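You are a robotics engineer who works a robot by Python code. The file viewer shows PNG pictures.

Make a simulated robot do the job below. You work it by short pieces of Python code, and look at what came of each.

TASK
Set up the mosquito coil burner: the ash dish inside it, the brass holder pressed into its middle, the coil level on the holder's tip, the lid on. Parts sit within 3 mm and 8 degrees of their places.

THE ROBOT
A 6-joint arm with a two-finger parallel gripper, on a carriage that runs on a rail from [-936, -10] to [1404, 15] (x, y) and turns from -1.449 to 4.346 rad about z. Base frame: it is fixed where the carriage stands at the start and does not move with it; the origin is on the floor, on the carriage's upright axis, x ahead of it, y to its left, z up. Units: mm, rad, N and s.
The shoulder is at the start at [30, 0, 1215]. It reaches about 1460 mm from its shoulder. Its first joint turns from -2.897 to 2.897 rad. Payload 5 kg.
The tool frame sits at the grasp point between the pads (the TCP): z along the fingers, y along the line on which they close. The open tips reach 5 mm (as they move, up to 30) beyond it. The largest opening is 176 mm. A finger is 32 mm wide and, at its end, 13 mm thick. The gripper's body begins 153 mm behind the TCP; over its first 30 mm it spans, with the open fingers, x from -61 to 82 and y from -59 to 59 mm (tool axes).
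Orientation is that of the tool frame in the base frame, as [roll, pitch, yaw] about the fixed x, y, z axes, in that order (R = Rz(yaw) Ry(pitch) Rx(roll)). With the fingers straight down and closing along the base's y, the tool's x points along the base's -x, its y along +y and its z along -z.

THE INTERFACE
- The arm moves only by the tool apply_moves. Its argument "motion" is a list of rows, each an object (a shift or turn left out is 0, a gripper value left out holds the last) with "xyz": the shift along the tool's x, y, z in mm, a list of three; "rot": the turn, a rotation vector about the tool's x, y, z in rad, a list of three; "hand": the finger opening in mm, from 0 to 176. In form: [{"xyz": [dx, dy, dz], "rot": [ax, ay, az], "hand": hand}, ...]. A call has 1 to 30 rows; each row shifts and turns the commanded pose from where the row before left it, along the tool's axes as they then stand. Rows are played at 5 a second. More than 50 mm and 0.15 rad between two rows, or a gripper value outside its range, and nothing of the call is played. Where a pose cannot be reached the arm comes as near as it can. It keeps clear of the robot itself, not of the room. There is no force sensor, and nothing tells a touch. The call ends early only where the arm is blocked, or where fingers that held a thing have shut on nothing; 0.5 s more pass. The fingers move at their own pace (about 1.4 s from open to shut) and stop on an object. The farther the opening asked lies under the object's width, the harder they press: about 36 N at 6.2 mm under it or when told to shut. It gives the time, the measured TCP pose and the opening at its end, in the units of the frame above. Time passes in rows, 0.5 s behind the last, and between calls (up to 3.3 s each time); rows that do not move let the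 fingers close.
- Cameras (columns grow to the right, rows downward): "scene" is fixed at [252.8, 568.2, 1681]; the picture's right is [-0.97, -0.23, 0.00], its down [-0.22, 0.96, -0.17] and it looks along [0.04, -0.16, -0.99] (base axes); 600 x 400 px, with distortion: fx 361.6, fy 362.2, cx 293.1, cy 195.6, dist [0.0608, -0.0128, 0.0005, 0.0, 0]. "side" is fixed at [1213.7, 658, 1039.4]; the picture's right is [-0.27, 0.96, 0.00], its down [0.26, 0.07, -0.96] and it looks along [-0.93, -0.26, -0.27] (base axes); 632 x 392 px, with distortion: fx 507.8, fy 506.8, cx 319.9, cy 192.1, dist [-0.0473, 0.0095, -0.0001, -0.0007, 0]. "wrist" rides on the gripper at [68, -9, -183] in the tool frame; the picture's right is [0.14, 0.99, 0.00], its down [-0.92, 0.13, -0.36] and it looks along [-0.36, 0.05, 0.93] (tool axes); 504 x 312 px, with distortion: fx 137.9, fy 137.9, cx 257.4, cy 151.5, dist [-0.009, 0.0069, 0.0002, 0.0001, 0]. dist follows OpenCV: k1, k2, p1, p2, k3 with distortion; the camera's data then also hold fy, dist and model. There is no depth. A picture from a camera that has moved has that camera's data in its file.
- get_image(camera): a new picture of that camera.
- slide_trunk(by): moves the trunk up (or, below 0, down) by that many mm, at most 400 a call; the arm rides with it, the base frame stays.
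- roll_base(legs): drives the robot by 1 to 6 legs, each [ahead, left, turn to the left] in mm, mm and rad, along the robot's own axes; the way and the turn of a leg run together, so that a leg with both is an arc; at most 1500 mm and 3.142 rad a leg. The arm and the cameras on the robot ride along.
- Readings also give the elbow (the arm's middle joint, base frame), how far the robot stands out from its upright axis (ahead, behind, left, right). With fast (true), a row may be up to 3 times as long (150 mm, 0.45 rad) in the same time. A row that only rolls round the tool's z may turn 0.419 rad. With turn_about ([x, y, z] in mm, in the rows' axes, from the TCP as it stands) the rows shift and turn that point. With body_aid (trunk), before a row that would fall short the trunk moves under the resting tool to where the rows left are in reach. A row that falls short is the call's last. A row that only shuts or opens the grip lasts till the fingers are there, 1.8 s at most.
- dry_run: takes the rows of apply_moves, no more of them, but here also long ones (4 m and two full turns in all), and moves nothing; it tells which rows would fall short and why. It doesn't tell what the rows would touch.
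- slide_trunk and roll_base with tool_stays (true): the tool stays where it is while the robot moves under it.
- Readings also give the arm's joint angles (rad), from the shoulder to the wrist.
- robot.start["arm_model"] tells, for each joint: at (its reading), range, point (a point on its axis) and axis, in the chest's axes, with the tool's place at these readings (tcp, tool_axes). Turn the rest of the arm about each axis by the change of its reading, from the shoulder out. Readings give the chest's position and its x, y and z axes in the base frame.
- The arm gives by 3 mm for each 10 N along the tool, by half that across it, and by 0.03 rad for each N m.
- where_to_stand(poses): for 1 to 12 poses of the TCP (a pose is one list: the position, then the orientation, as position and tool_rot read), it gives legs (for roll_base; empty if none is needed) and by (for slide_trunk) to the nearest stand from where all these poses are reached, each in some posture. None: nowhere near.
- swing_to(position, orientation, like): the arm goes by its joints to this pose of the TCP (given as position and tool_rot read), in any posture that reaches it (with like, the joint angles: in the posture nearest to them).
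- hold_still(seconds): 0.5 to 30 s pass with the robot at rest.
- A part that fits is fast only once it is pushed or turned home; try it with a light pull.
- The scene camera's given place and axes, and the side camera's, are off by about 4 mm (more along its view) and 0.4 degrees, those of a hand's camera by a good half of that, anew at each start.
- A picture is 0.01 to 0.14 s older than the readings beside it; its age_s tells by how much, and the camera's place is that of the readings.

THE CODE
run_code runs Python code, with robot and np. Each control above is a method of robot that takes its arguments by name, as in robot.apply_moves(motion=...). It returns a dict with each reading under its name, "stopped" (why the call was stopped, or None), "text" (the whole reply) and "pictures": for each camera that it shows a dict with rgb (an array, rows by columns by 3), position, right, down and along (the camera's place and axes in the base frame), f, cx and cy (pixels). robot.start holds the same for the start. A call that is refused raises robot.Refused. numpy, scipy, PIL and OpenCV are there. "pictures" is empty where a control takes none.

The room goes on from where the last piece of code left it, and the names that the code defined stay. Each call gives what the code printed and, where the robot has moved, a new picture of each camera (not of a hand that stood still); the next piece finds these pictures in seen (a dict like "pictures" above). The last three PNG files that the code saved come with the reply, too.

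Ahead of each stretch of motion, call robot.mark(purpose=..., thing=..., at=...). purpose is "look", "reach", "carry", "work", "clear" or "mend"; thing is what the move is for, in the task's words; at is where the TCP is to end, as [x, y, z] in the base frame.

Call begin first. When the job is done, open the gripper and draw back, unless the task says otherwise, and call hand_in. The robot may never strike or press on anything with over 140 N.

Request:
begin()

```text
The code runs in /workdir/runs/start0.
time: 0.0
position: [655.7, 195.6, 923.6]
tool_rot: [-3.141, 0.001, -3.141]
width: 176.0
joint angles: [-0.302, 0.7, 0.0, 2.096, 0.0, 0.347, 0.302]
elbow: [462.2, 132.5, 1684.2]
trunk travel left (down, up): [-182.0, 168.0]
robot x, y, heading: [0.5, 0.5, -0.003]
stands out: [1635.0, 1167.0, 406.0, 247.0]
chest position: [0.2, 0.7, 1214.4]
chest axes: [[1.0, 0.0, 0.0], [0.0, 1.0, 0.0], [0.0, 0.0, 1.0]]
at 0 s; pictures: scene, wrist, side
```

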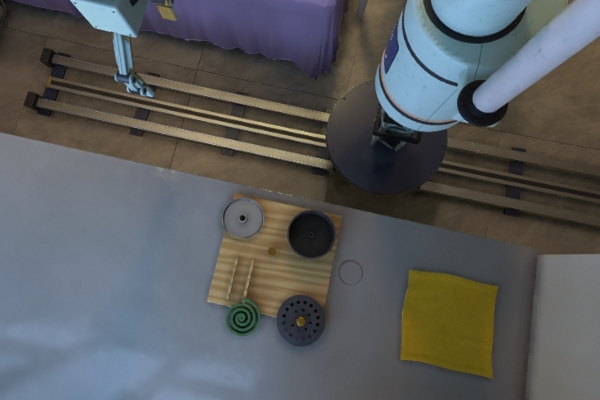

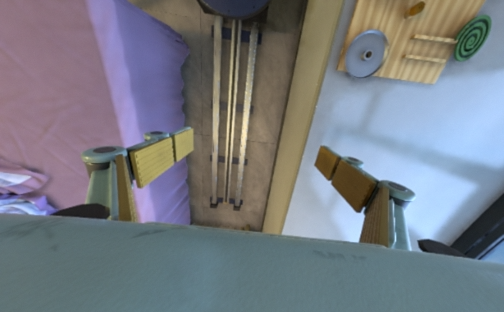

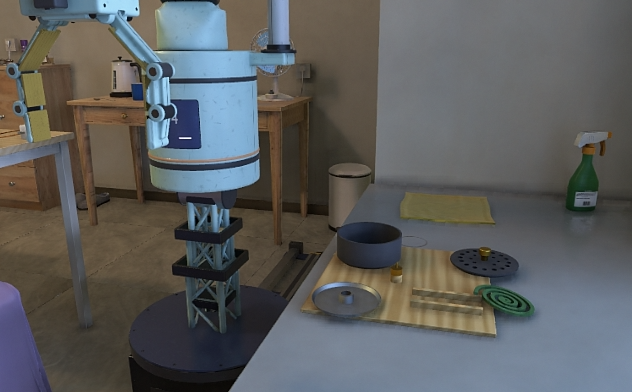

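```python
import cv2, json
from PIL import Image
S=robot.start
print(S.keys())
for k,v in S.items():
    if k not in('pictures',): print(k, v)
for c,p in S['pictures'].items():
    print(c,{k:(v if k!='rgb' else v.shape) for k,v in p.items()})
def crop(p,x0,y0,x1,y1,s,name):
    im=p['rgb'][y0:y1,x0:x1]
    im=cv2.resize(im,None,fx=s,fy=s,interpolation=cv2.INTER_CUBIC)
    Image.fromarray(im).save(name)
crop(S['pictures']['scene'],195,180,375,360,6,'a.png')
crop(S['pictures']['side'],290,205,550,345,5,'b.png')
crop(S['pictures']['wrist'],330,0,504,100,6,'c.png')
```

```text
dict_keys(['stopped', 'text', 'time', 'position', 'tool_rot', 'width', 'joint angles', 'elbow', 'trunk travel left (down, up)', 'robot x, y, heading', 'stands out', 'chest position', 'chest axes', 'pictures', 'arm_model'])
stopped None
text time: 0.0
position: [655.7, 195.6, 923.6]
tool_rot: [-3.141, 0.001, -3.141]
width: 176.0
joint angles: [-0.302, 0.7, 0.0, 2.096, 0.0, 0.347, 0.302]
elbow: [462.2, 132.5, 1684.2]
trunk travel left (down, up): [-182.0, 168.0]
robot x, y, heading: [0.5, 0.5, -0.003]
stands out: [1635.0, 1167.0, 406.0, 247.0]
chest position: [0.2, 0.7, 1214.4]
chest axes: [[1.0, 0.0, 0.0], [0.0, 1.0, 0.0], [0.0, 0.0, 1.0]]
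time 0.0
position [655.7, 195.6, 923.6]
tool_rot [-3.141, 0.001, -3.141]
width 176.0
joint angles [-0.302, 0.7, 0.0, 2.096, 0.0, 0.347, 0.302]
elbow [462.2, 132.5, 1684.2]
trunk travel left (down, up) [-182.0, 168.0]
robot x, y, heading [0.5, 0.5, -0.003]
stands out [1635.0, 1167.0, 406.0, 247.0]
chest position [0.2, 0.7, 1214.4]
chest axes [[1.0, 0.0, 0.0], [0.0, 1.0, 0.0], [0.0, 0.0, 1.0]]
arm_model {'at': [-0.30247, 0.699, 0.0, 2.09562, -0.00035, 0.34697, 0.30281], 'range': [[-2.86234, 2.86234], [-1.46608, 2.05949], [0.0, 0.0], [0.03491, 2.56563], [-2.86234, 2.86234], [-2.00713, 2.00713], [-3.00197, 3.00197]], 'point': [[30.0, 0.0, -178.0], [30.0, 0.0, 0.0], [149.7, 37.4, 149.2], [461.9, 134.8, 468.3], [551.2, 162.7, 342.0], [655.0, 195.1, 41.2], [655.0, 195.0, -28.8]], 'axis': [[0.0, 0.0, -1.0], [-0.2979, 0.9546, 0.0], [0.0, 0.0, 0.0], [-0.2979, 0.9546, 0.0], [0.3245, 0.1013, -0.9404], [-0.2982, 0.9545, -0.0001], [0.0, -0.0001, -1.0]], 'slides': [False, False, False, False, False, False, False], 'tcp': [655.0, 195.0, -291.8], 'tool_axes': [[-1.0, 0.0, 0.0], [0.0, 1.0, -0.0001], [0.0, -0.0001, -1.0]]}
scene {'position': array([ 252.8,  568.2, 1681. ]), 'right': array([-0.9737, -0.2278,  0.    ]), 'down': array([-0.2246,  0.9601, -0.1664]), 'along': array([ 0.0379, -0.162 , -0.9861]), 'f': 361.6, 'cx': 293.1, 'cy': 195.6, 'fy': 362.2, 'dist': array([ 0.0608, -0.0128,  0.0005,  0.    ,  0.    ]), 'model': 'radial', 'age_s': 0.088, 'rgb': (400, 600, 3)}
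wrist {'position': array([ 588. ,  185.8, 1107.8]), 'right': array([-1.381e-01,  9.904e-01, -1.000e-04]), 'down': array([0.9224, 0.1286, 0.3644]), 'along': array([ 0.3609,  0.0502, -0.9312]), 'f': 137.9, 'cx': 257.4, 'cy': 151.5, 'fy': 137.9, 'dist': array([-0.009 ,  0.0069,  0.0002,  0.0001,  0.    ]), 'model': 'radial', 'age_s': 0.088, 'rgb': (312, 504, 3)}
side {'position': array([1213.7,  658. , 1039.4]), 'right': array([-0.2694,  0.963 ,  0.    ]), 'down': array([ 0.2632,  0.0736, -0.9619]), 'along': array([-0.9264, -0.2591, -0.2733]), 'f': 507.8, 'cx': 319.9, 'cy': 192.1, 'fy': 506.8, 'dist': array([-0.0473,  0.0095, -0.0001, -0.0007,  0.    ]), 'model': 'radial', 'age_s': 0.074, 'rgb': (392, 632, 3)}
at 0 s; pictures: a.png, b.png, c.png
```

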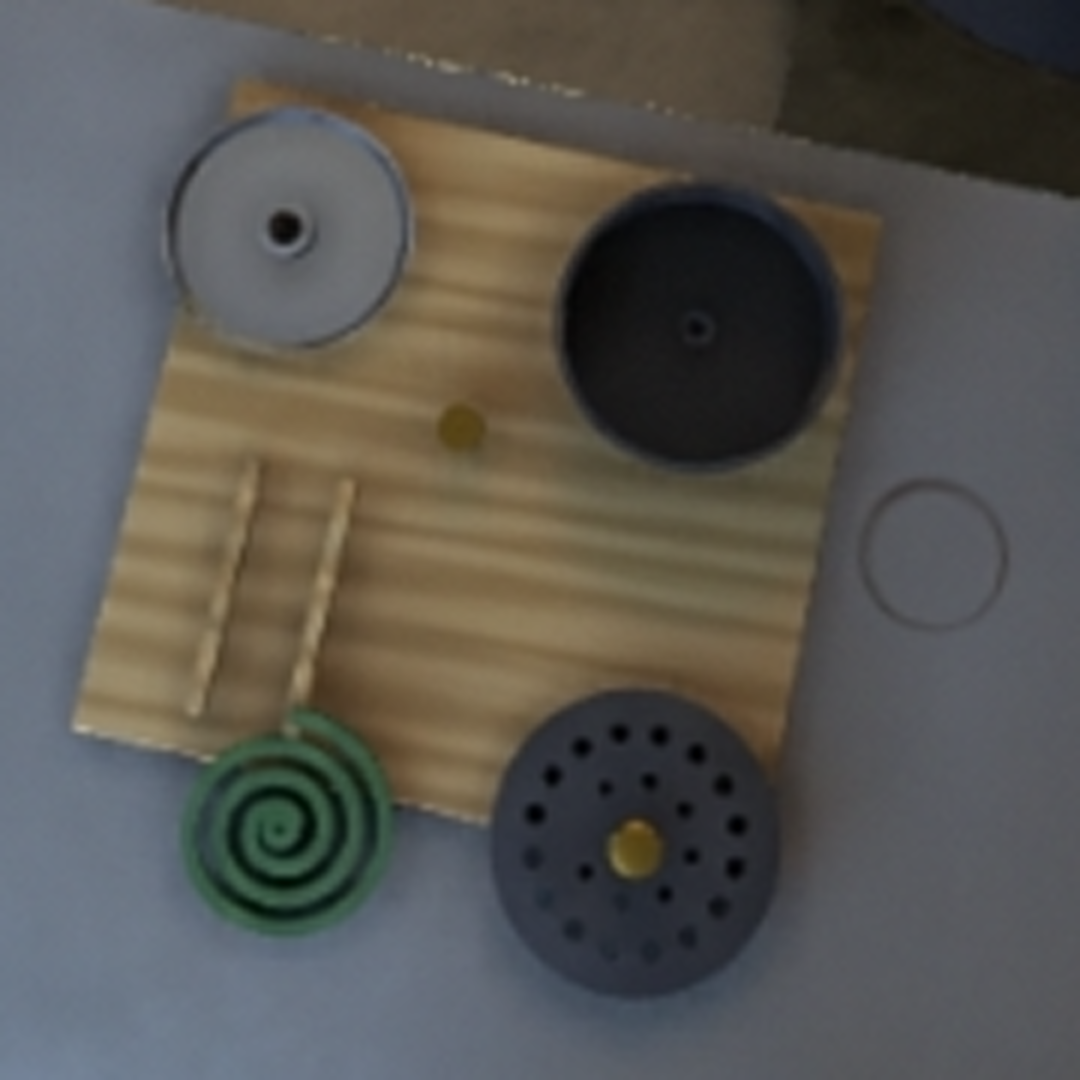

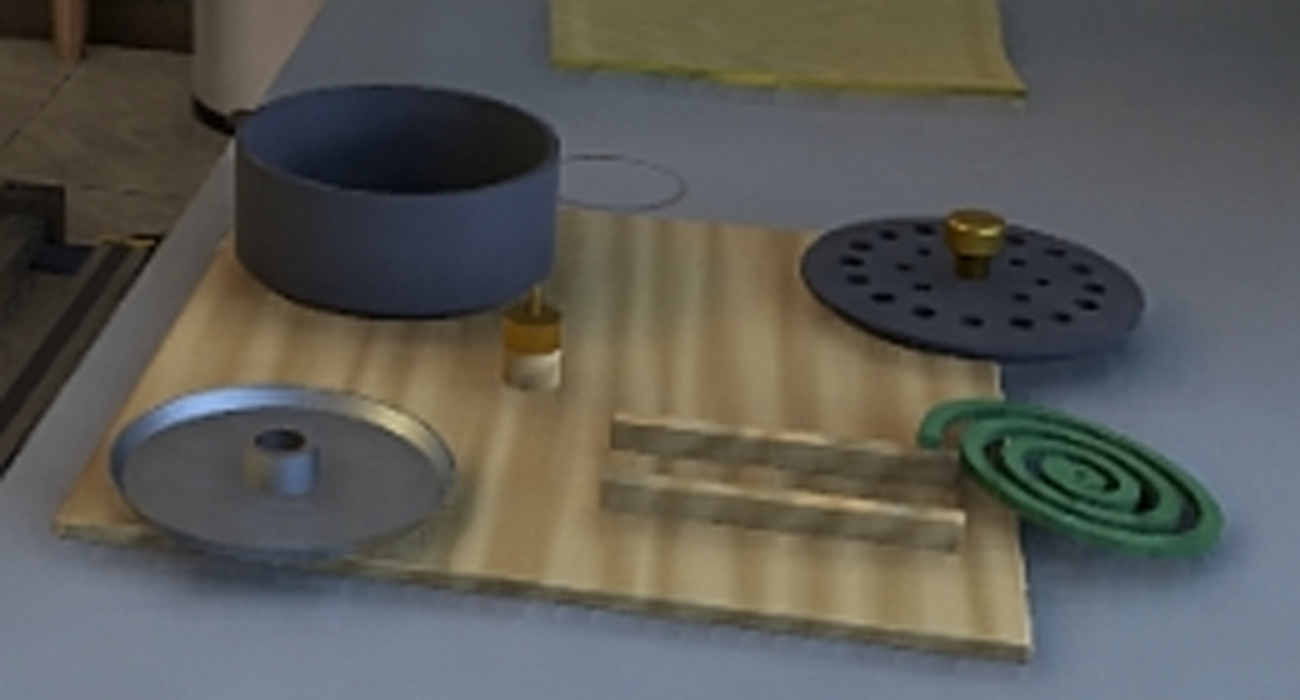

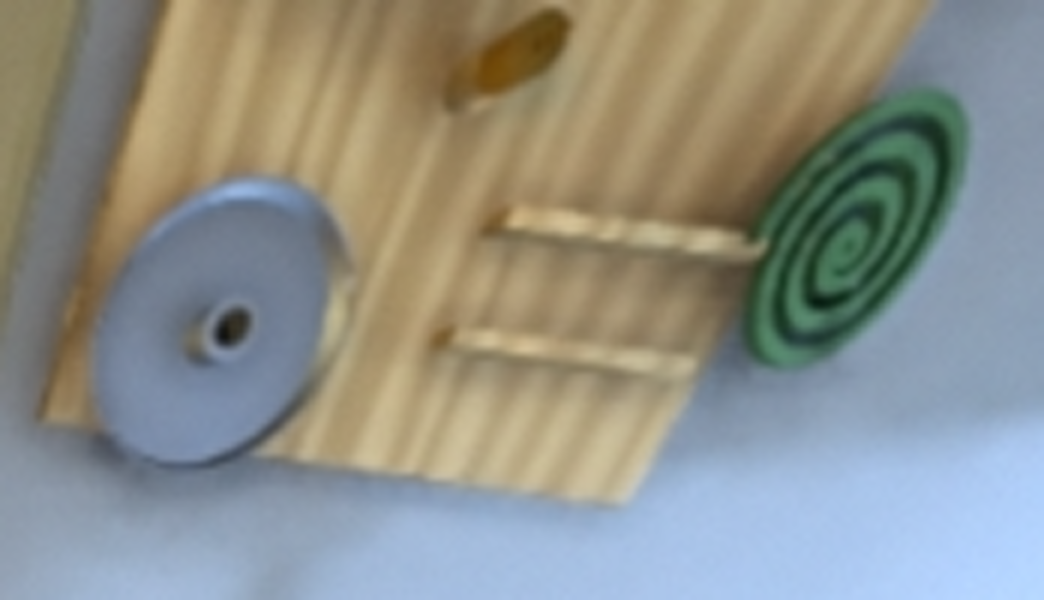

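```python
from scipy.optimize import least_squares
from scipy.spatial.transform import Rotation as Rot
np.set_printoptions(precision=3,suppress=True,linewidth=160)
def K(p): return np.array([[p['f'],0,p['cx']],[0,p.get('fy',p['f']),p['cy']],[0,0,1.]])
def Rc(p):
    R=np.array([p['right'],p['down'],p['along']],float)
    u,s,vt=np.linalg.svd(R); return u@vt
def proj(p,X):
    X=np.atleast_2d(np.array(X,float))
    Xc=(X-p['position'])@Rc(p).T
    x=Xc[:,0]/Xc[:,2];y=Xc[:,1]/Xc[:,2]
    k1,k2,p1,p2,k3=p['dist'];r2=x*x+y*y
    d=1+k1*r2+k2*r2**2+k3*r2**3
    xd=x*d+2*p1*x*y+p2*(r2+2*x*x); yd=y*d+p1*(r2+2*y*y)+2*p2*x*y
    return np.c_[p['f']*xd+p['cx'],p['fy']*yd+p['cy']]
def ray(p,uv):
    uv=np.atleast_2d(np.array(uv,float))
    n=cv2.undistortPointsIter(uv.reshape(-1,1,2),K(p),np.array(p['dist'],float),None,None,(3,50,1e-9)).reshape(-1,2)
    d=np.c_[n,np.ones(len(n))]@Rc(p)
    return d/np.linalg.norm(d,axis=1)[:,None]
def onz(p,uv,z):
    d=ray(p,uv); t=(z-p['position'][2])/d[:,2]
    return p['position']+d*t[:,None]
def tri(obs):
    A=np.zeros((3,3));b=np.zeros(3)
    for p,uv in obs:
        d=ray(p,uv)[0];M=np.eye(3)-np.outer(d,d);A+=M;b+=M@p['position']
    X=np.linalg.solve(A,b)
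    return X,[ (proj(p,X)[0]-uv).round(2) for p,uv in obs]
def avg(cam,n=8):
    ps=[robot.get_image(camera=cam)['pictures'][cam] for i in range(n)]
    p=dict(ps[-1]); p['rgbf']=np.mean([q['rgb'].astype(float) for q in ps],0); p['rgb']=p['rgbf'].round().astype(np.uint8)
    p['sd']=np.std([q['rgb'].astype(float) for q in ps],0).mean()
    return p
sc0=avg('scene');sd0=avg('side');wr0=avg('wrist')
print(sc0['sd'],sd0['sd'],wr0['sd'])
def U(x,y,x0,y0,s): return np.array([x0+(x+.5)/s-.5,y0+(y+.5)/s-.5])
A=lambda x,y:U(x,y,195,180,6);B=lambda x,y:U(x,y,290,205,5);C=lambda x,y:U(x,y,330,0,6)
print('dish boss',tri([(sc0,A(286,228)),(sd0,B(281,440)),(wr0,C(232,326))]))
print('dish boss',tri([(sc0,A(286,228)),(sd0,B(281,440))]))
print('knob',tri([(sc0,A(635,850)),(sd0,B(976,219))]))
print('coil',tri([(sc0,A(279,829)),(sd0,B(1081,475)),(wr0,C(848,246))]))
print('holder',tri([(sc0,A(461,427)),(sd0,B(534,313))]))
print('corner1',tri([(sc0,A(73,728)),(sd0,B(1031,647)),(wr0,C(628,502))]))
print('corner2',tri([(sc0,A(238,76)),(sd0,B(54,522)),(wr0,C(42,418))]))
print('burner top',tri([(sc0,A(700,326)),(sd0,B(397,139))]))
print(robot.get_image(camera='side')['text'])
```

```text
0.6905281458976116 0.6909233295488131 6.17196188229334
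dish boss (array([424.723, 489.173, 627.534]), [array([-0.28, -1.14]), array([ 2.61, -0.12]), array([-0.59, -0.18])])
dish boss (array([423.995, 488.287, 626.24 ]), [array([ 0.1 , -1.33]), array([2.2, 0.3])])
knob (array([194.286, 727.428, 645.798]), [array([ 0.28, -1.32]), array([ 1.74, -0.08])])
coil (array([358.603, 761.254, 618.306]), [array([-0.48, -1.06]), array([ 2.52, -0.5 ]), array([-0.73, -0.71])])
holder (array([317.195, 562.228, 637.459]), [array([ 0.16, -1.22]), array([1.83, 0.14])])
corner1 (array([466.239, 740.389, 610.622]), [array([-0.64, -1.08]), array([ 3.06, -0.73]), array([-0.9 , -0.73])])
corner2 (array([470.39 , 419.831, 609.169]), [array([-0.36, -0.97]), array([ 2.48, -0.01]), array([-0.53, -0.18])])
burner top (array([218.326, 491.221, 665.499]), [array([ 0.12, -1.51]), array([1.99, 0.21])])
taken
at 0 s; pictures: none, as the robot has not moved
```

```python
def crop(p,x0,y0,x1,y1,s,name,gain=1,gam=1,pts=None):
    im=p.get('rgbf',p['rgb']).astype(np.float32)[y0:y1,x0:x1]
    im=cv2.resize(im,None,fx=s,fy=s,interpolation=cv2.INTER_CUBIC)
    im=(np.clip(im*gain/255,0,1)**gam*255).astype(np.uint8).copy()
    if pts is not None:
        cols=[(255,0,0),(0,255,255),(255,255,0),(255,0,255),(0,255,0),(255,255,255)]
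        for i,P in enumerate(pts):
            for u,v in np.atleast_2d(P):
                cv2.circle(im,(int(round((u-x0+.5)*s-.5)),int(round((v-y0+.5)*s-.5))),1 if len(np.atleast_2d(P))>10 else 3,cols[i%6],-1)
    Image.fromarray(im).save(name)
crop(sd0,0,0,200,160,6,'a.png',gam=.8)
crop(wr0,0,0,504,312,3,'b.png')
crop(sd0,300,210,430,330,9,'c.png',gam=.7)
```

```text
at 0 s; pictures: a.png, b.png, c.png
```

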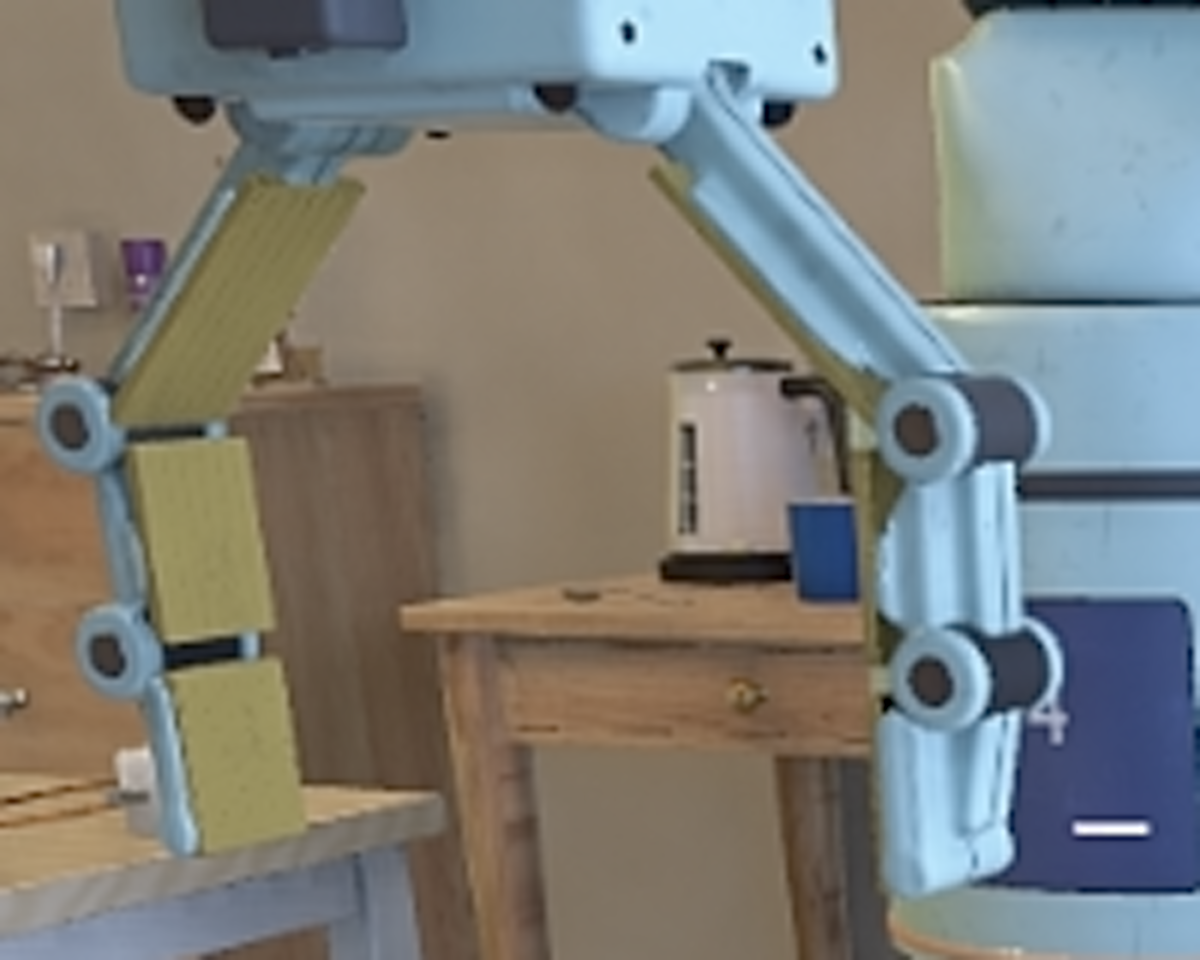

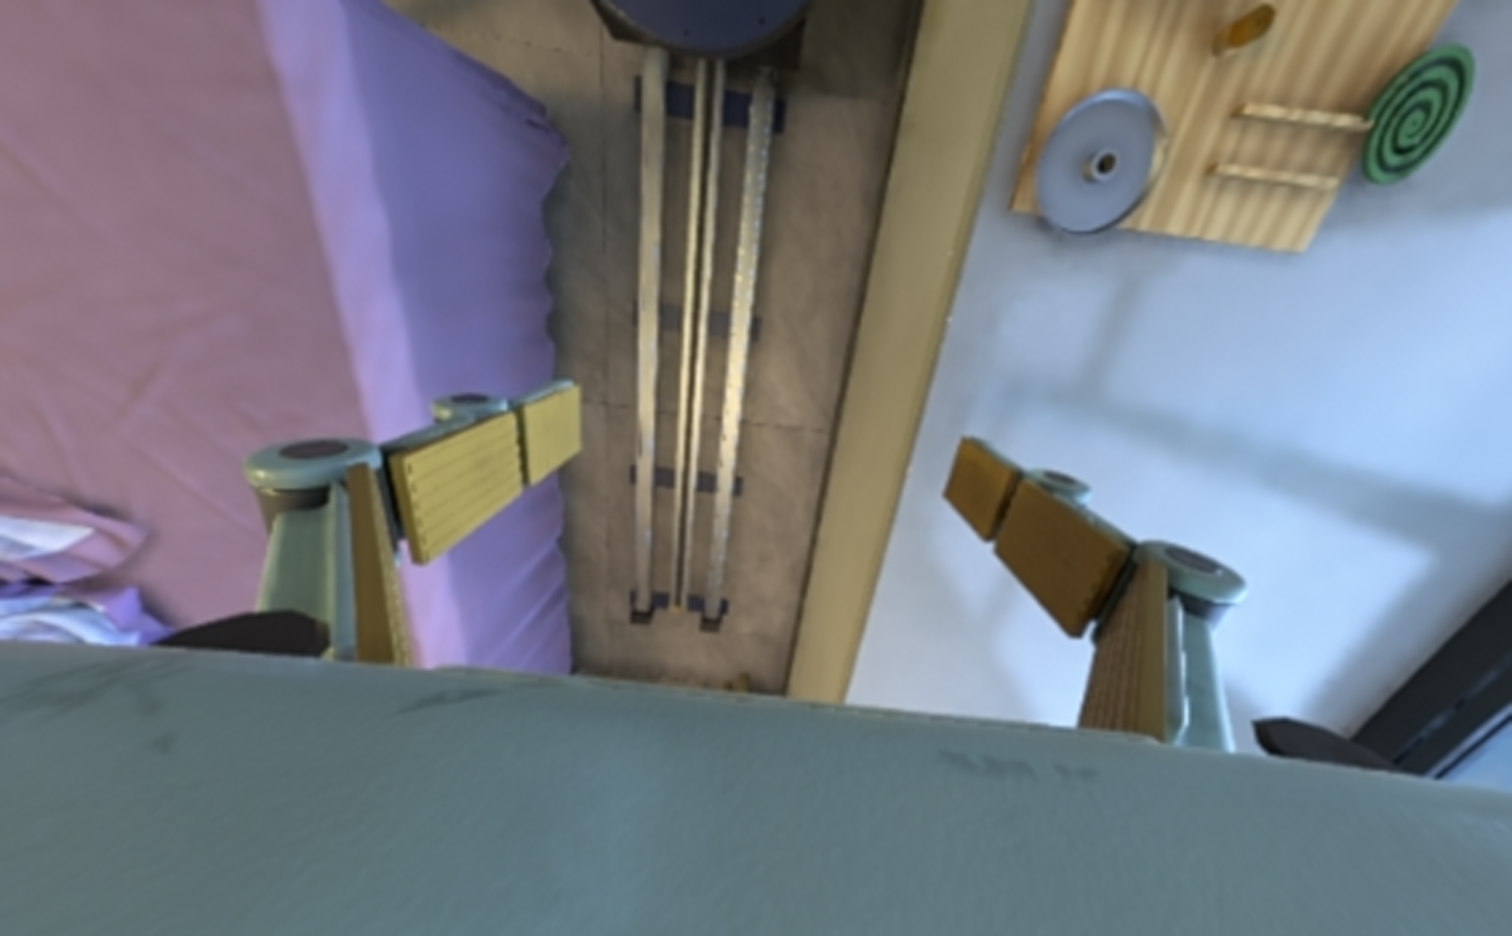

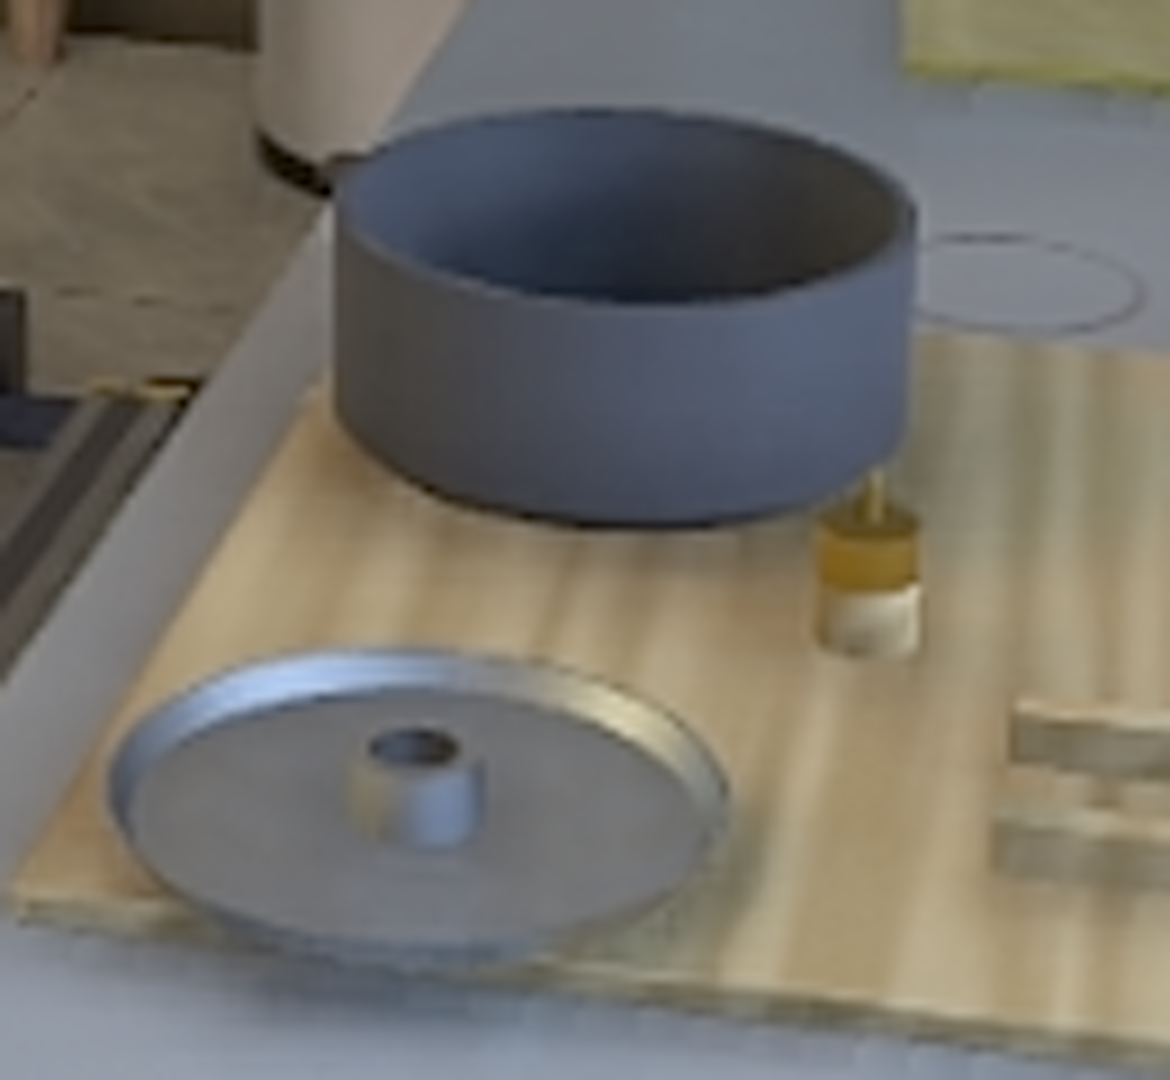

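```python
crop(sd0,430,235,550,335,10,'a.png',gam=.7)
crop(sc0,280,202,344,266,14,'b.png',gam=.5,gain=1.5)
crop(sc0,215,285,335,355,11,'c.png',gam=.7)
```

```text
at 0 s; pictures: a.png, b.png, c.png
```

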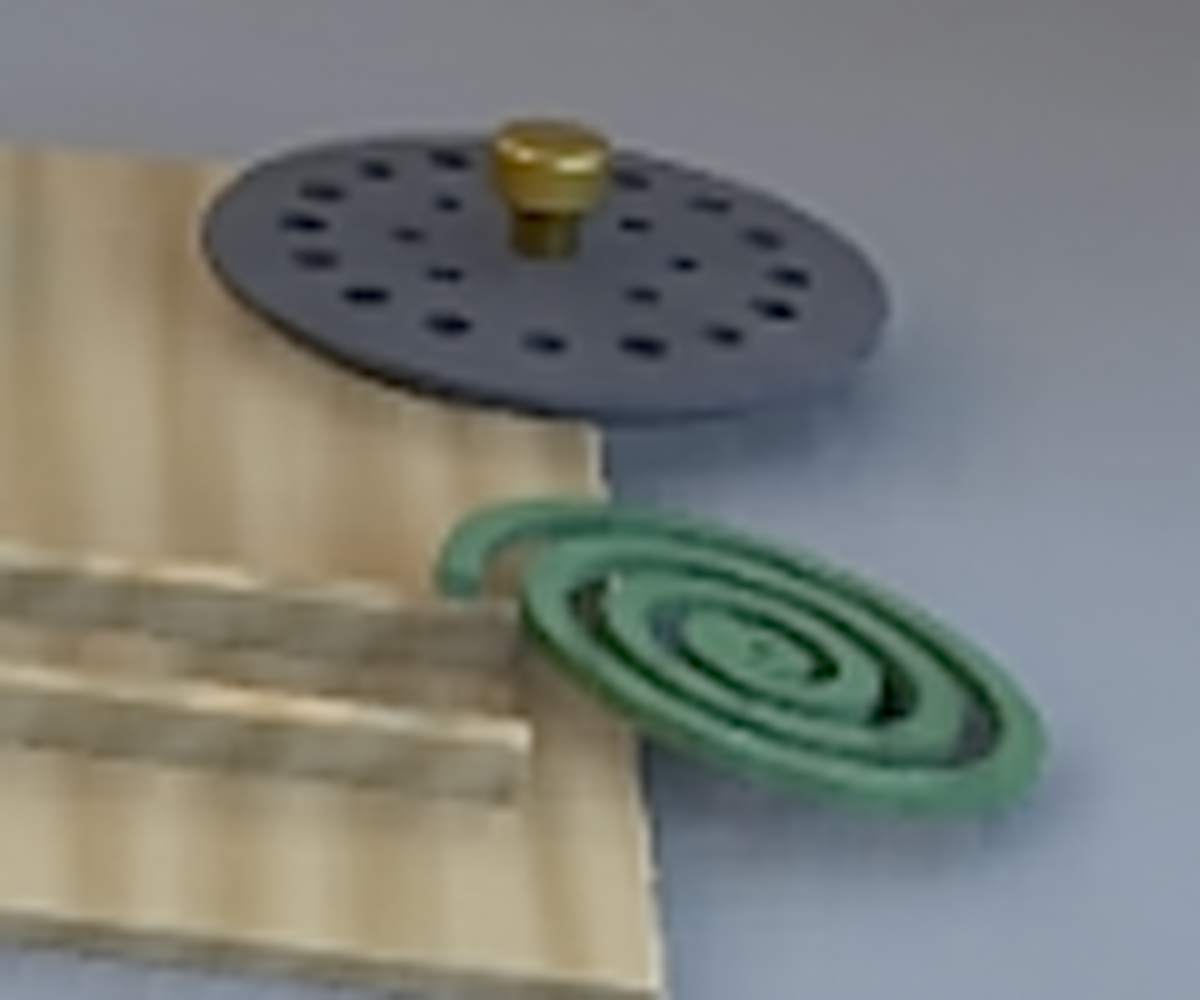

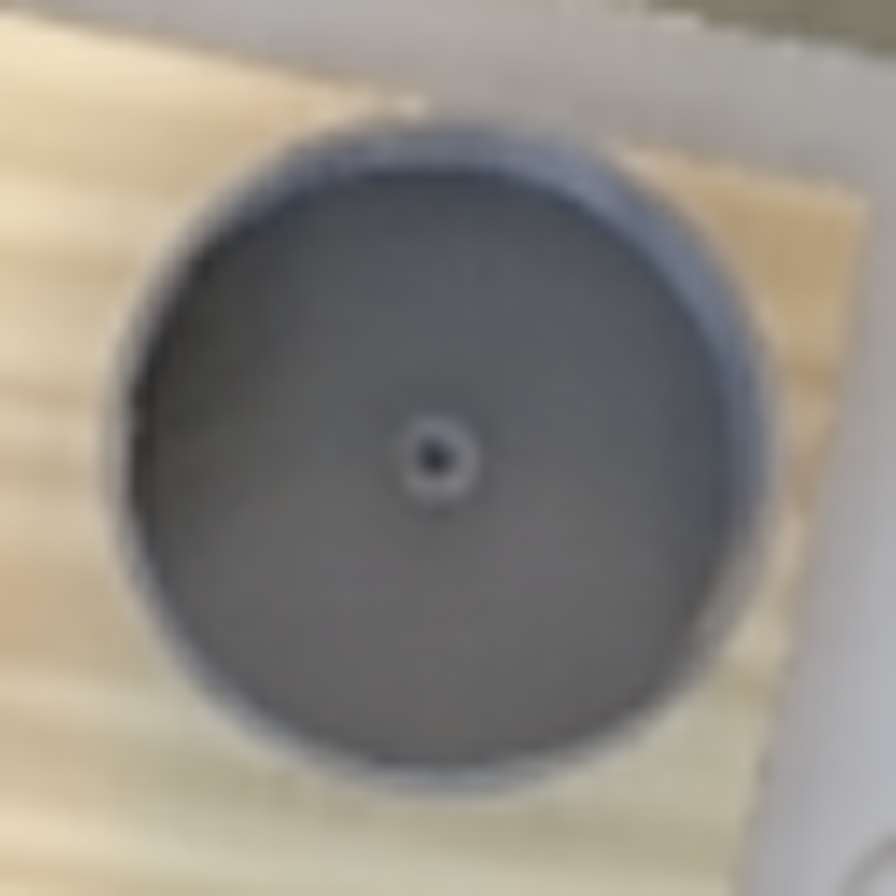

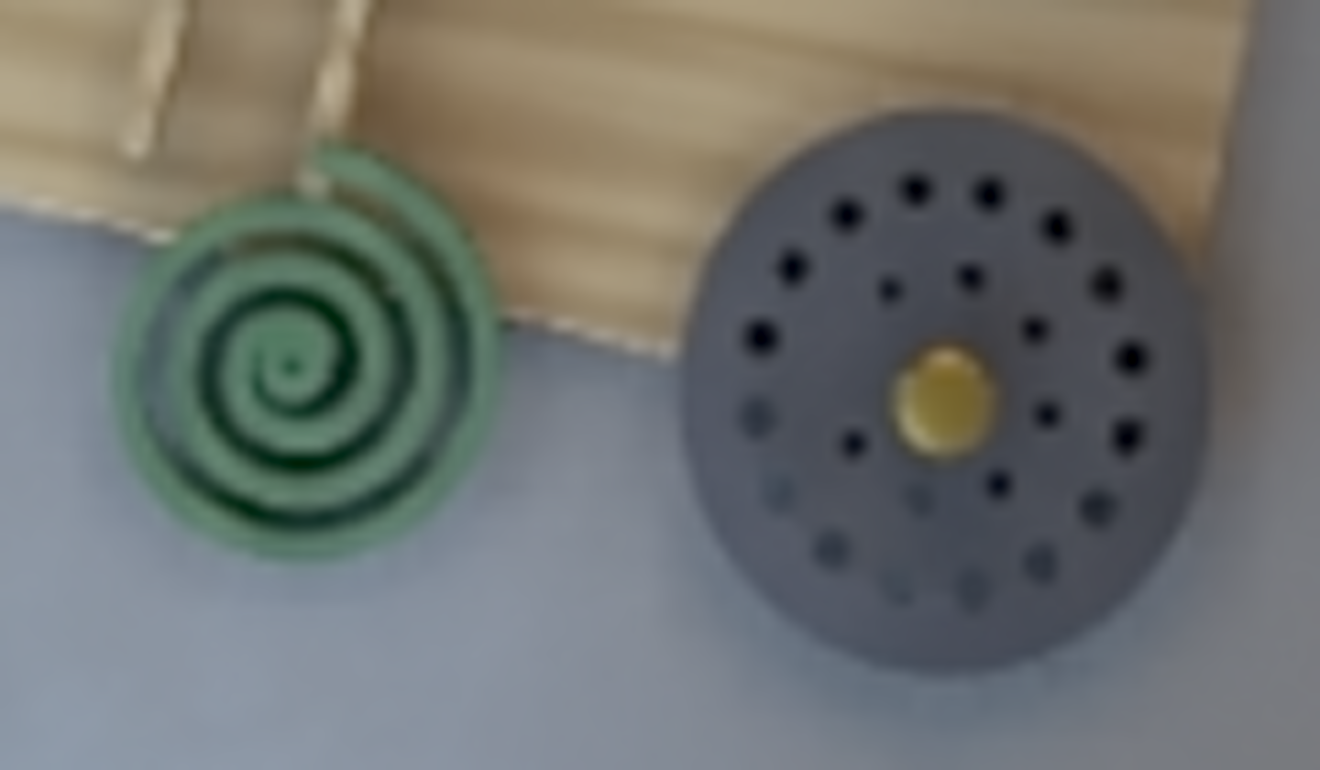

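```python
from scipy.ndimage import map_coordinates, gaussian_filter
def frame(tx,ty): return Rot.from_rotvec([tx,ty,0]).as_matrix()
def circ(c,r,th,Rm=np.eye(3)):
    th=np.atleast_1d(th)
    return np.array(c)+np.c_[r*np.cos(th),r*np.sin(th),0*th]@Rm.T
TH=np.linspace(0,2*np.pi,90,endpoint=False)
def samp(p,uv):
    im=p.get('rgbf',p['rgb']).astype(float)
    return np.stack([map_coordinates(im[...,k],[uv[...,1],uv[...,0]],order=3,mode='nearest') for k in range(3)],-1)
def edges(p,X,X2,w=1.5,minG=4):
    a=proj(p,X);b=proj(p,X2);t=b-a;t/=np.linalg.norm(t,axis=1)[:,None];n=np.c_[t[:,1],-t[:,0]]
    s=np.arange(-w-.5,w+.51,.1)
    uv=a[:,None]+s[None,:,None]*n[:,None]
    v=(samp(p,uv)+samp(p,uv+.6*t[:,None])+samp(p,uv-.6*t[:,None]))/3
    g=np.linalg.norm(v[:,10:]-v[:,:-10],axis=2);ss=s[5:-5]
    i=g.argmax(1);ok=(i>0)&(i<len(ss)-1)&(g.max(1)>minG)
    H,W=p['rgb'].shape[:2]
    ok&=(a[:,0]>2)&(a[:,0]<W-3)&(a[:,1]>2)&(a[:,1]<H-3)
    return a+ss[i][:,None]*n,n,ok
def adj(p,d):
    q=dict(p);R=Rc(p);R2=R@Rot.from_rotvec(d[3:]).as_matrix().T
    q['position']=p['position']+d[:3];q['right'],q['down'],q['along']=R2;return q
# point bundle
D=lambda x,y:U(x,y,430,235,10);E=lambda x,y:U(x,y,215,285,11);F=lambda x,y:U(x,y,300,210,9)
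pts={'boss':[(0,A(286,228)),(1,F(415,747)),(2,C(232,326))],
'knob':[(0,E(945,402)),(1,D(552,145))],
'coil':[(0,E(291,366)),(1,D(762,653)),(2,C(848,246))],
'hold':[(0,A(461,427)),(1,F(872,519))],
'c1':[(0,A(73,728)),(1,B(1031,647)),(2,C(628,502))],
'c2':[(0,A(238,76)),(1,F(12,888)),(2,C(42,418))],
'r1':[(0,A(255,462)),(1,B(607,473)),(2,C(449,338))],
'r2':[(0,A(348,482)),(1,B(618,417)),(2,C(506,214))],
'r3':[(0,A(195,715)),(1,B(965,517)),(2,C(695,366))],
}
cams=[sc0,sd0,wr0]
names=list(pts)
X0=np.concatenate([tri([(cams[i],uv) for i,uv in pts[n]])[0] for n in names])
def res(x):
    cs=[adj(cams[i],x[6*i:6*i+6]) for i in range(3)]
    r=[x[0:3]/3,x[3:6]/.005,x[6:9]/3,x[9:12]/.005,x[12:15]/1.8,x[15:18]/.004]
    for k,n in enumerate(names):
        for i,uv in pts[n]: r.append((proj(cs[i],x[18+3*k:21+3*k])[0]-uv)/.3)
    return np.concatenate(r)
o=least_squares(res,np.r_[np.zeros(18),X0],x_scale='jac')
print(o.cost,o.x[:18].reshape(3,6))
for k,n in enumerate(names):print(n,o.x[18+3*k:21+3*k])
sc,sd,wr=[adj(cams[i],o.x[6*i:6*i+6]) for i in range(3)]
def fitcirc(views,c,r,tilt=None,w=1.5,it=4,fixz=False,fixr=False,verbose=True):
    x=np.r_[c,r,tilt if tilt is not None else [0,0]].astype(float)
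    free=np.array([1,1,not fixz,not fixr,tilt is not None,tilt is not None],bool)
    for k in range(it):
        ob=[]
        for p,th in views:
            Rm=frame(*x[4:]);e,n,ok=edges(p,circ(x[:3],x[3],th,Rm),circ(x[:3],x[3],th+.01,Rm),w if k<it-2 else min(w,1))
            ob.append((p,th[ok],e[ok],n[ok]))
        def f(y):
            z=x.copy();z[free]=y
            return np.concatenate([((proj(p,circ(z[:3],z[3],th,frame(*z[4:])))-e)*n).sum(1) for p,th,e,n in ob])
        o=least_squares(f,x[free],loss='soft_l1',f_scale=.25,x_scale='jac');x[free]=o.x
    if verbose: print(x,'rms',np.sqrt(np.mean(o.fun**2)).round(2),[len(q[1]) for q in ob])
    return x
deg=np.pi/180
arc=lambda a,b,n=40:np.linspace(a,b,n)*deg
xb=fitcirc([(sc,TH),(sd,arc(110,260))],[218,491,665],67)
xl=fitcirc([(sc,TH),(sd,arc(90,270))],[194,725,621],70,tilt=[-.1,0],w=2.5,it=6)
xd=fitcirc([(sc,TH),(sd,arc(100,280)),(wr,TH)],[424,489,618],61,tilt=[0,0])
cs=lambda p:[proj(p,circ(x[:3],x[3],TH,frame(*x[4:]))) for x in(xb,xl,xd)]+[proj(p,circ([xb[0],xb[1],610],xb[3],TH))]
crop(sc,195,180,375,360,6,'a.png',pts=cs(sc));crop(sd,290,205,550,345,5,'b.png',pts=cs(sd))
```

```text
13.453528918120123 [[ 0.38  -1.51   0.561 -0.002 -0.002 -0.003]
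 [ 0.124  0.786  1.048  0.003 -0.    -0.001]
 [-0.182  0.26  -0.579 -0.004  0.002  0.001]]
boss [424.758 487.632 627.51 ]
knob [196.796 726.961 645.776]
coil [359.365 760.094 617.91 ]
hold [318.886 561.891 638.513]
c1 [466.692 738.985 610.299]
c2 [470.066 418.815 610.051]
r1 [412.964 599.367 623.002]
r2 [365.765 598.817 622.227]
r3 [410.637 718.973 623.145]
[219.886 491.082 667.146  67.575   0.      0.   ] rms 0.3 [71, 39]
[196.355 727.41  620.454  68.107  -0.003   0.001] rms 0.16 [90, 35]
[425.326 487.307 619.091  60.363   0.018   0.002] rms 0.39 [84, 40, 78]
at 0 s; pictures: a.png, b.png
```

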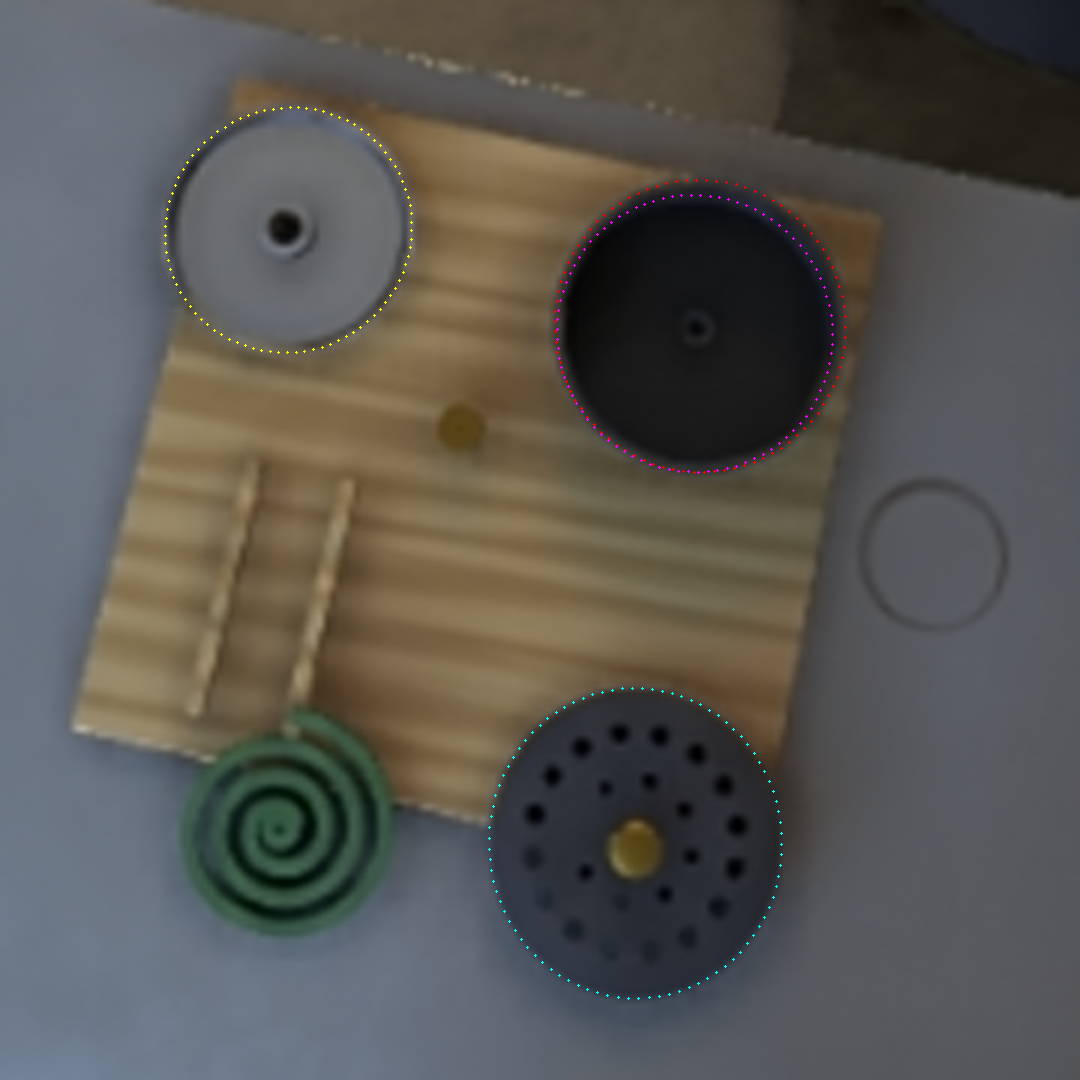

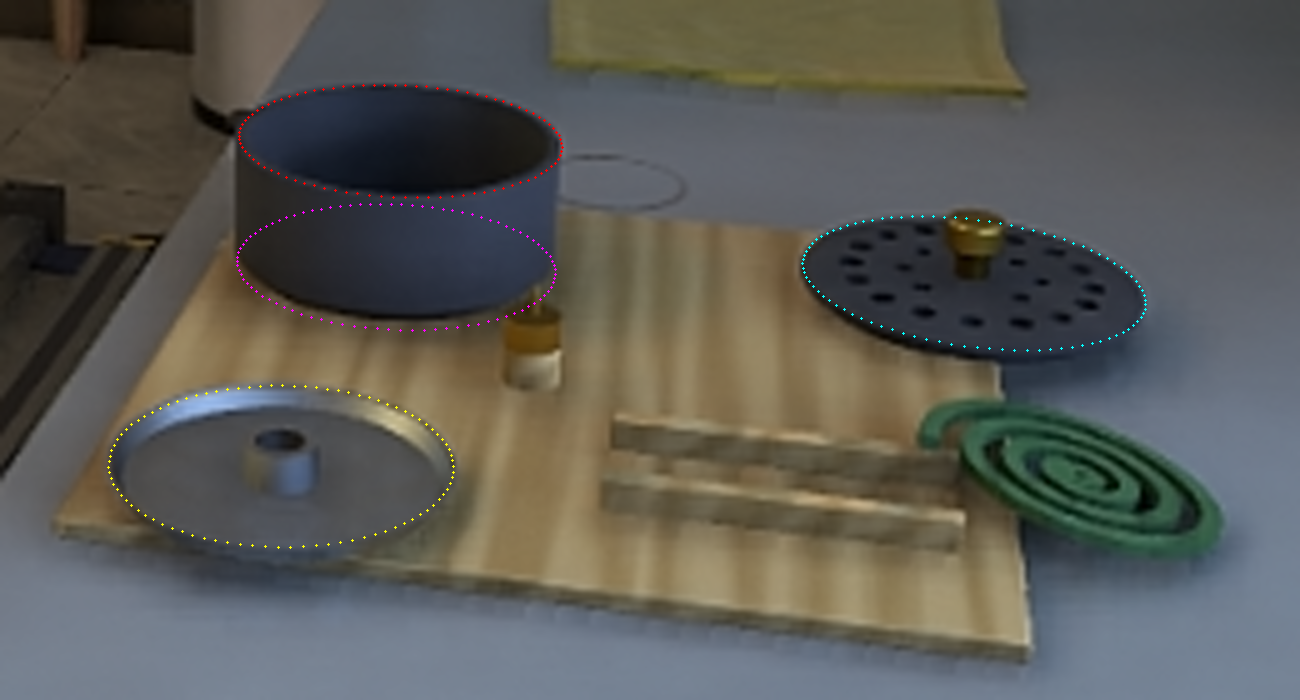

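```python
from scipy.spatial.transform import Slerp
from scipy.interpolate import CubicSpline, PchipInterpolator
R0=np.diag([-1.,1,-1])
def Rz(a): return Rot.from_rotvec([0,0,a]).as_matrix()
def RV(v): return Rot.from_rotvec(v).as_matrix()
cmd={'p':np.array([655.3,195.3,923.3]),'R':R0.copy(),'h':176.}
def rows_from(poses):
    p,R=cmd['p'],cmd['R'];rows=[]
    for P,Q,h in poses:
        r={'xyz':(R.T@(P-p)).tolist(),'rot':Rot.from_matrix(R.T@Q).as_rotvec().tolist()}
        if h is not None:r['hand']=float(h)
        rows.append(r);p,R=P,Q
    return rows
def path(way,R=None,h=None,step=42,rstep=.13,n=None,blend=40,rspan=(0,1),hspan=(0,1)):
    W=[cmd['p']]+[np.array(w,float) for w in way]
    P=[W[0]]
    for i in range(1,len(W)-1):
        a=W[i-1]-W[i];b=W[i+1]-W[i];la,lb=np.linalg.norm(a),np.linalg.norm(b)
        A_=W[i]+a/la*min(blend,la*.5);B_=W[i]+b/lb*min(blend,lb*.5)
        P+=[(1-t)**2*A_+2*t*(1-t)*W[i]+t*t*B_ for t in np.linspace(0,1,15)]
    P=np.array(P+[W[-1]]);s=np.r_[0,np.cumsum(np.linalg.norm(np.diff(P,axis=0),axis=1)+1e-9)]
    R=cmd['R'] if R is None else R
    rv=Rot.from_matrix(R@cmd['R'].T).as_rotvec()
    if n is None:n=max(2,int(np.ceil(1.3*max(s[-1]/step,np.linalg.norm(rv)/rstep/(rspan[1]-rspan[0])))))
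    tt=np.linspace(0,1,1001);v=np.minimum(1,np.minimum(tt,1-tt)/.25+.1);u=np.cumsum(v);u=(u-u[0])/(u[-1]-u[0])
    out=[]
    for k in range(1,n+1):
        f=np.interp(k/n,tt,u)
        fr=np.clip((f-rspan[0])/(rspan[1]-rspan[0]),0,1);fh=np.clip((f-hspan[0])/(hspan[1]-hspan[0]),0,1)
        out.append((np.array([np.interp(f*s[-1],s,P[:,j]) for j in range(3)]),RV(rv*fr)@cmd['R'],None if h is None else cmd['h']+(h-cmd['h'])*fh))
    if h is not None:
        last=cmd['h'];o2=[]
        for P_,Q,hh in out:
            if abs(hh-h)<3.5:hh=h
            if abs(hh-last)<3.5 and hh!=h:hh=last
            last=hh;o2.append((P_,Q,hh))
        out=o2
    return out
log=[]
def go(poses):
    r=robot.apply_moves(motion=rows_from(poses))
    cmd['p'],cmd['R']=poses[-1][0].copy(),poses[-1][1].copy()
    for _,_,h in poses:
        if h is not None:cmd['h']=h
    Rm=Rot.from_euler('xyz',r['tool_rot']).as_matrix()
    print('t',r['time'],'stopped',r['stopped'],'pos',r['position'],'err',np.array(r['position'])-cmd['p'],'roterr',Rot.from_matrix(Rm@cmd['R'].T).as_rotvec(),'w',r['width'],'chest z',r['chest position'][2])
    log.append({'r':r,'p':cmd['p'].copy(),'R':cmd['R'].copy(),'h':cmd['h'],'Rm':Rm,'pm':np.array(r['position'])})
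    return r
def snap():
    L=log[-1];L['wr']=avg('wrist',16);L['sd']=avg('side',3);L['sc']=avg('scene',3);return L
def grip(h,extra=1): return go([(cmd['p'],cmd['R'],h)]+[(cmd['p'],cmd['R'],None)]*extra)
RY=Rz(np.pi/2)@R0
ps=path([[425,487.5,830],[425,487.5,770]],R=RY,h=55,blend=80)
print(len(ps));print(robot.dry_run(motion=rows_from(ps))['text'])
eul=lambda R:Rot.from_matrix(R).as_euler('xyz').tolist()
print(robot.where_to_stand(poses=[[425,487,643]+eul(RY),[220,491,650]+eul(RY),[220,491,760]+eul(RY),[319,562,655]+eul(RY),[355,765,635]+eul(RV([-.26,0,0])@RY),[196,727,660]+eul(RY)])['text'])
```

```text
16
every row is in reach
legs: []
by: 0.0
at 0 s; pictures: scene, wrist, side
```

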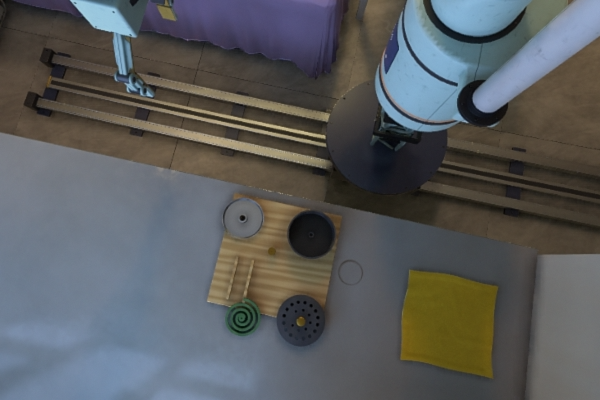

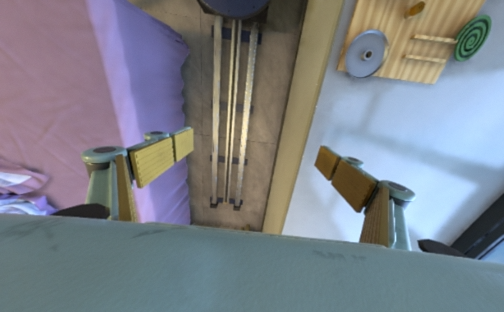

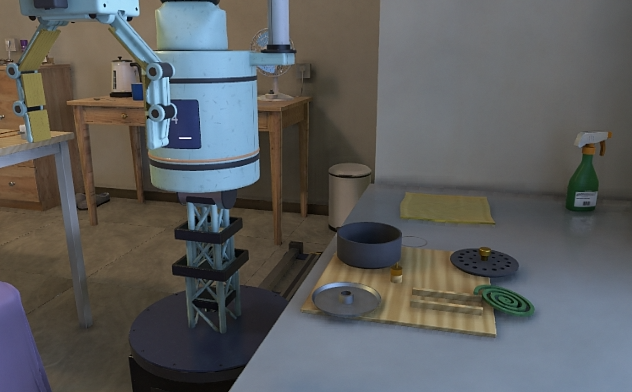

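```python
wr0=avg('wrist',24)
robot.mark(purpose='reach',thing='ash dish',at=[425,487.5,645])
ps=path([[425,487.5,800],[425,487.5,715]],R=RY,h=55,blend=80,rspan=(0,.9),hspan=(0,.8))
go(ps);L1=snap()
crop(L1['wr'],0,0,504,312,3,'a.png');crop(L1['sd'],270,130,450,330,5,'b.png',gam=.8)
```

```text
t 4.0 stopped None pos [423.6, 487.2, 714.8] err [-1.4 -0.3 -0.2] roterr [-0.003  0.002  0.001] w 54.7 chest z 1214.3
at 4 s; pictures: scene, wrist, side, a.png, b.png
```

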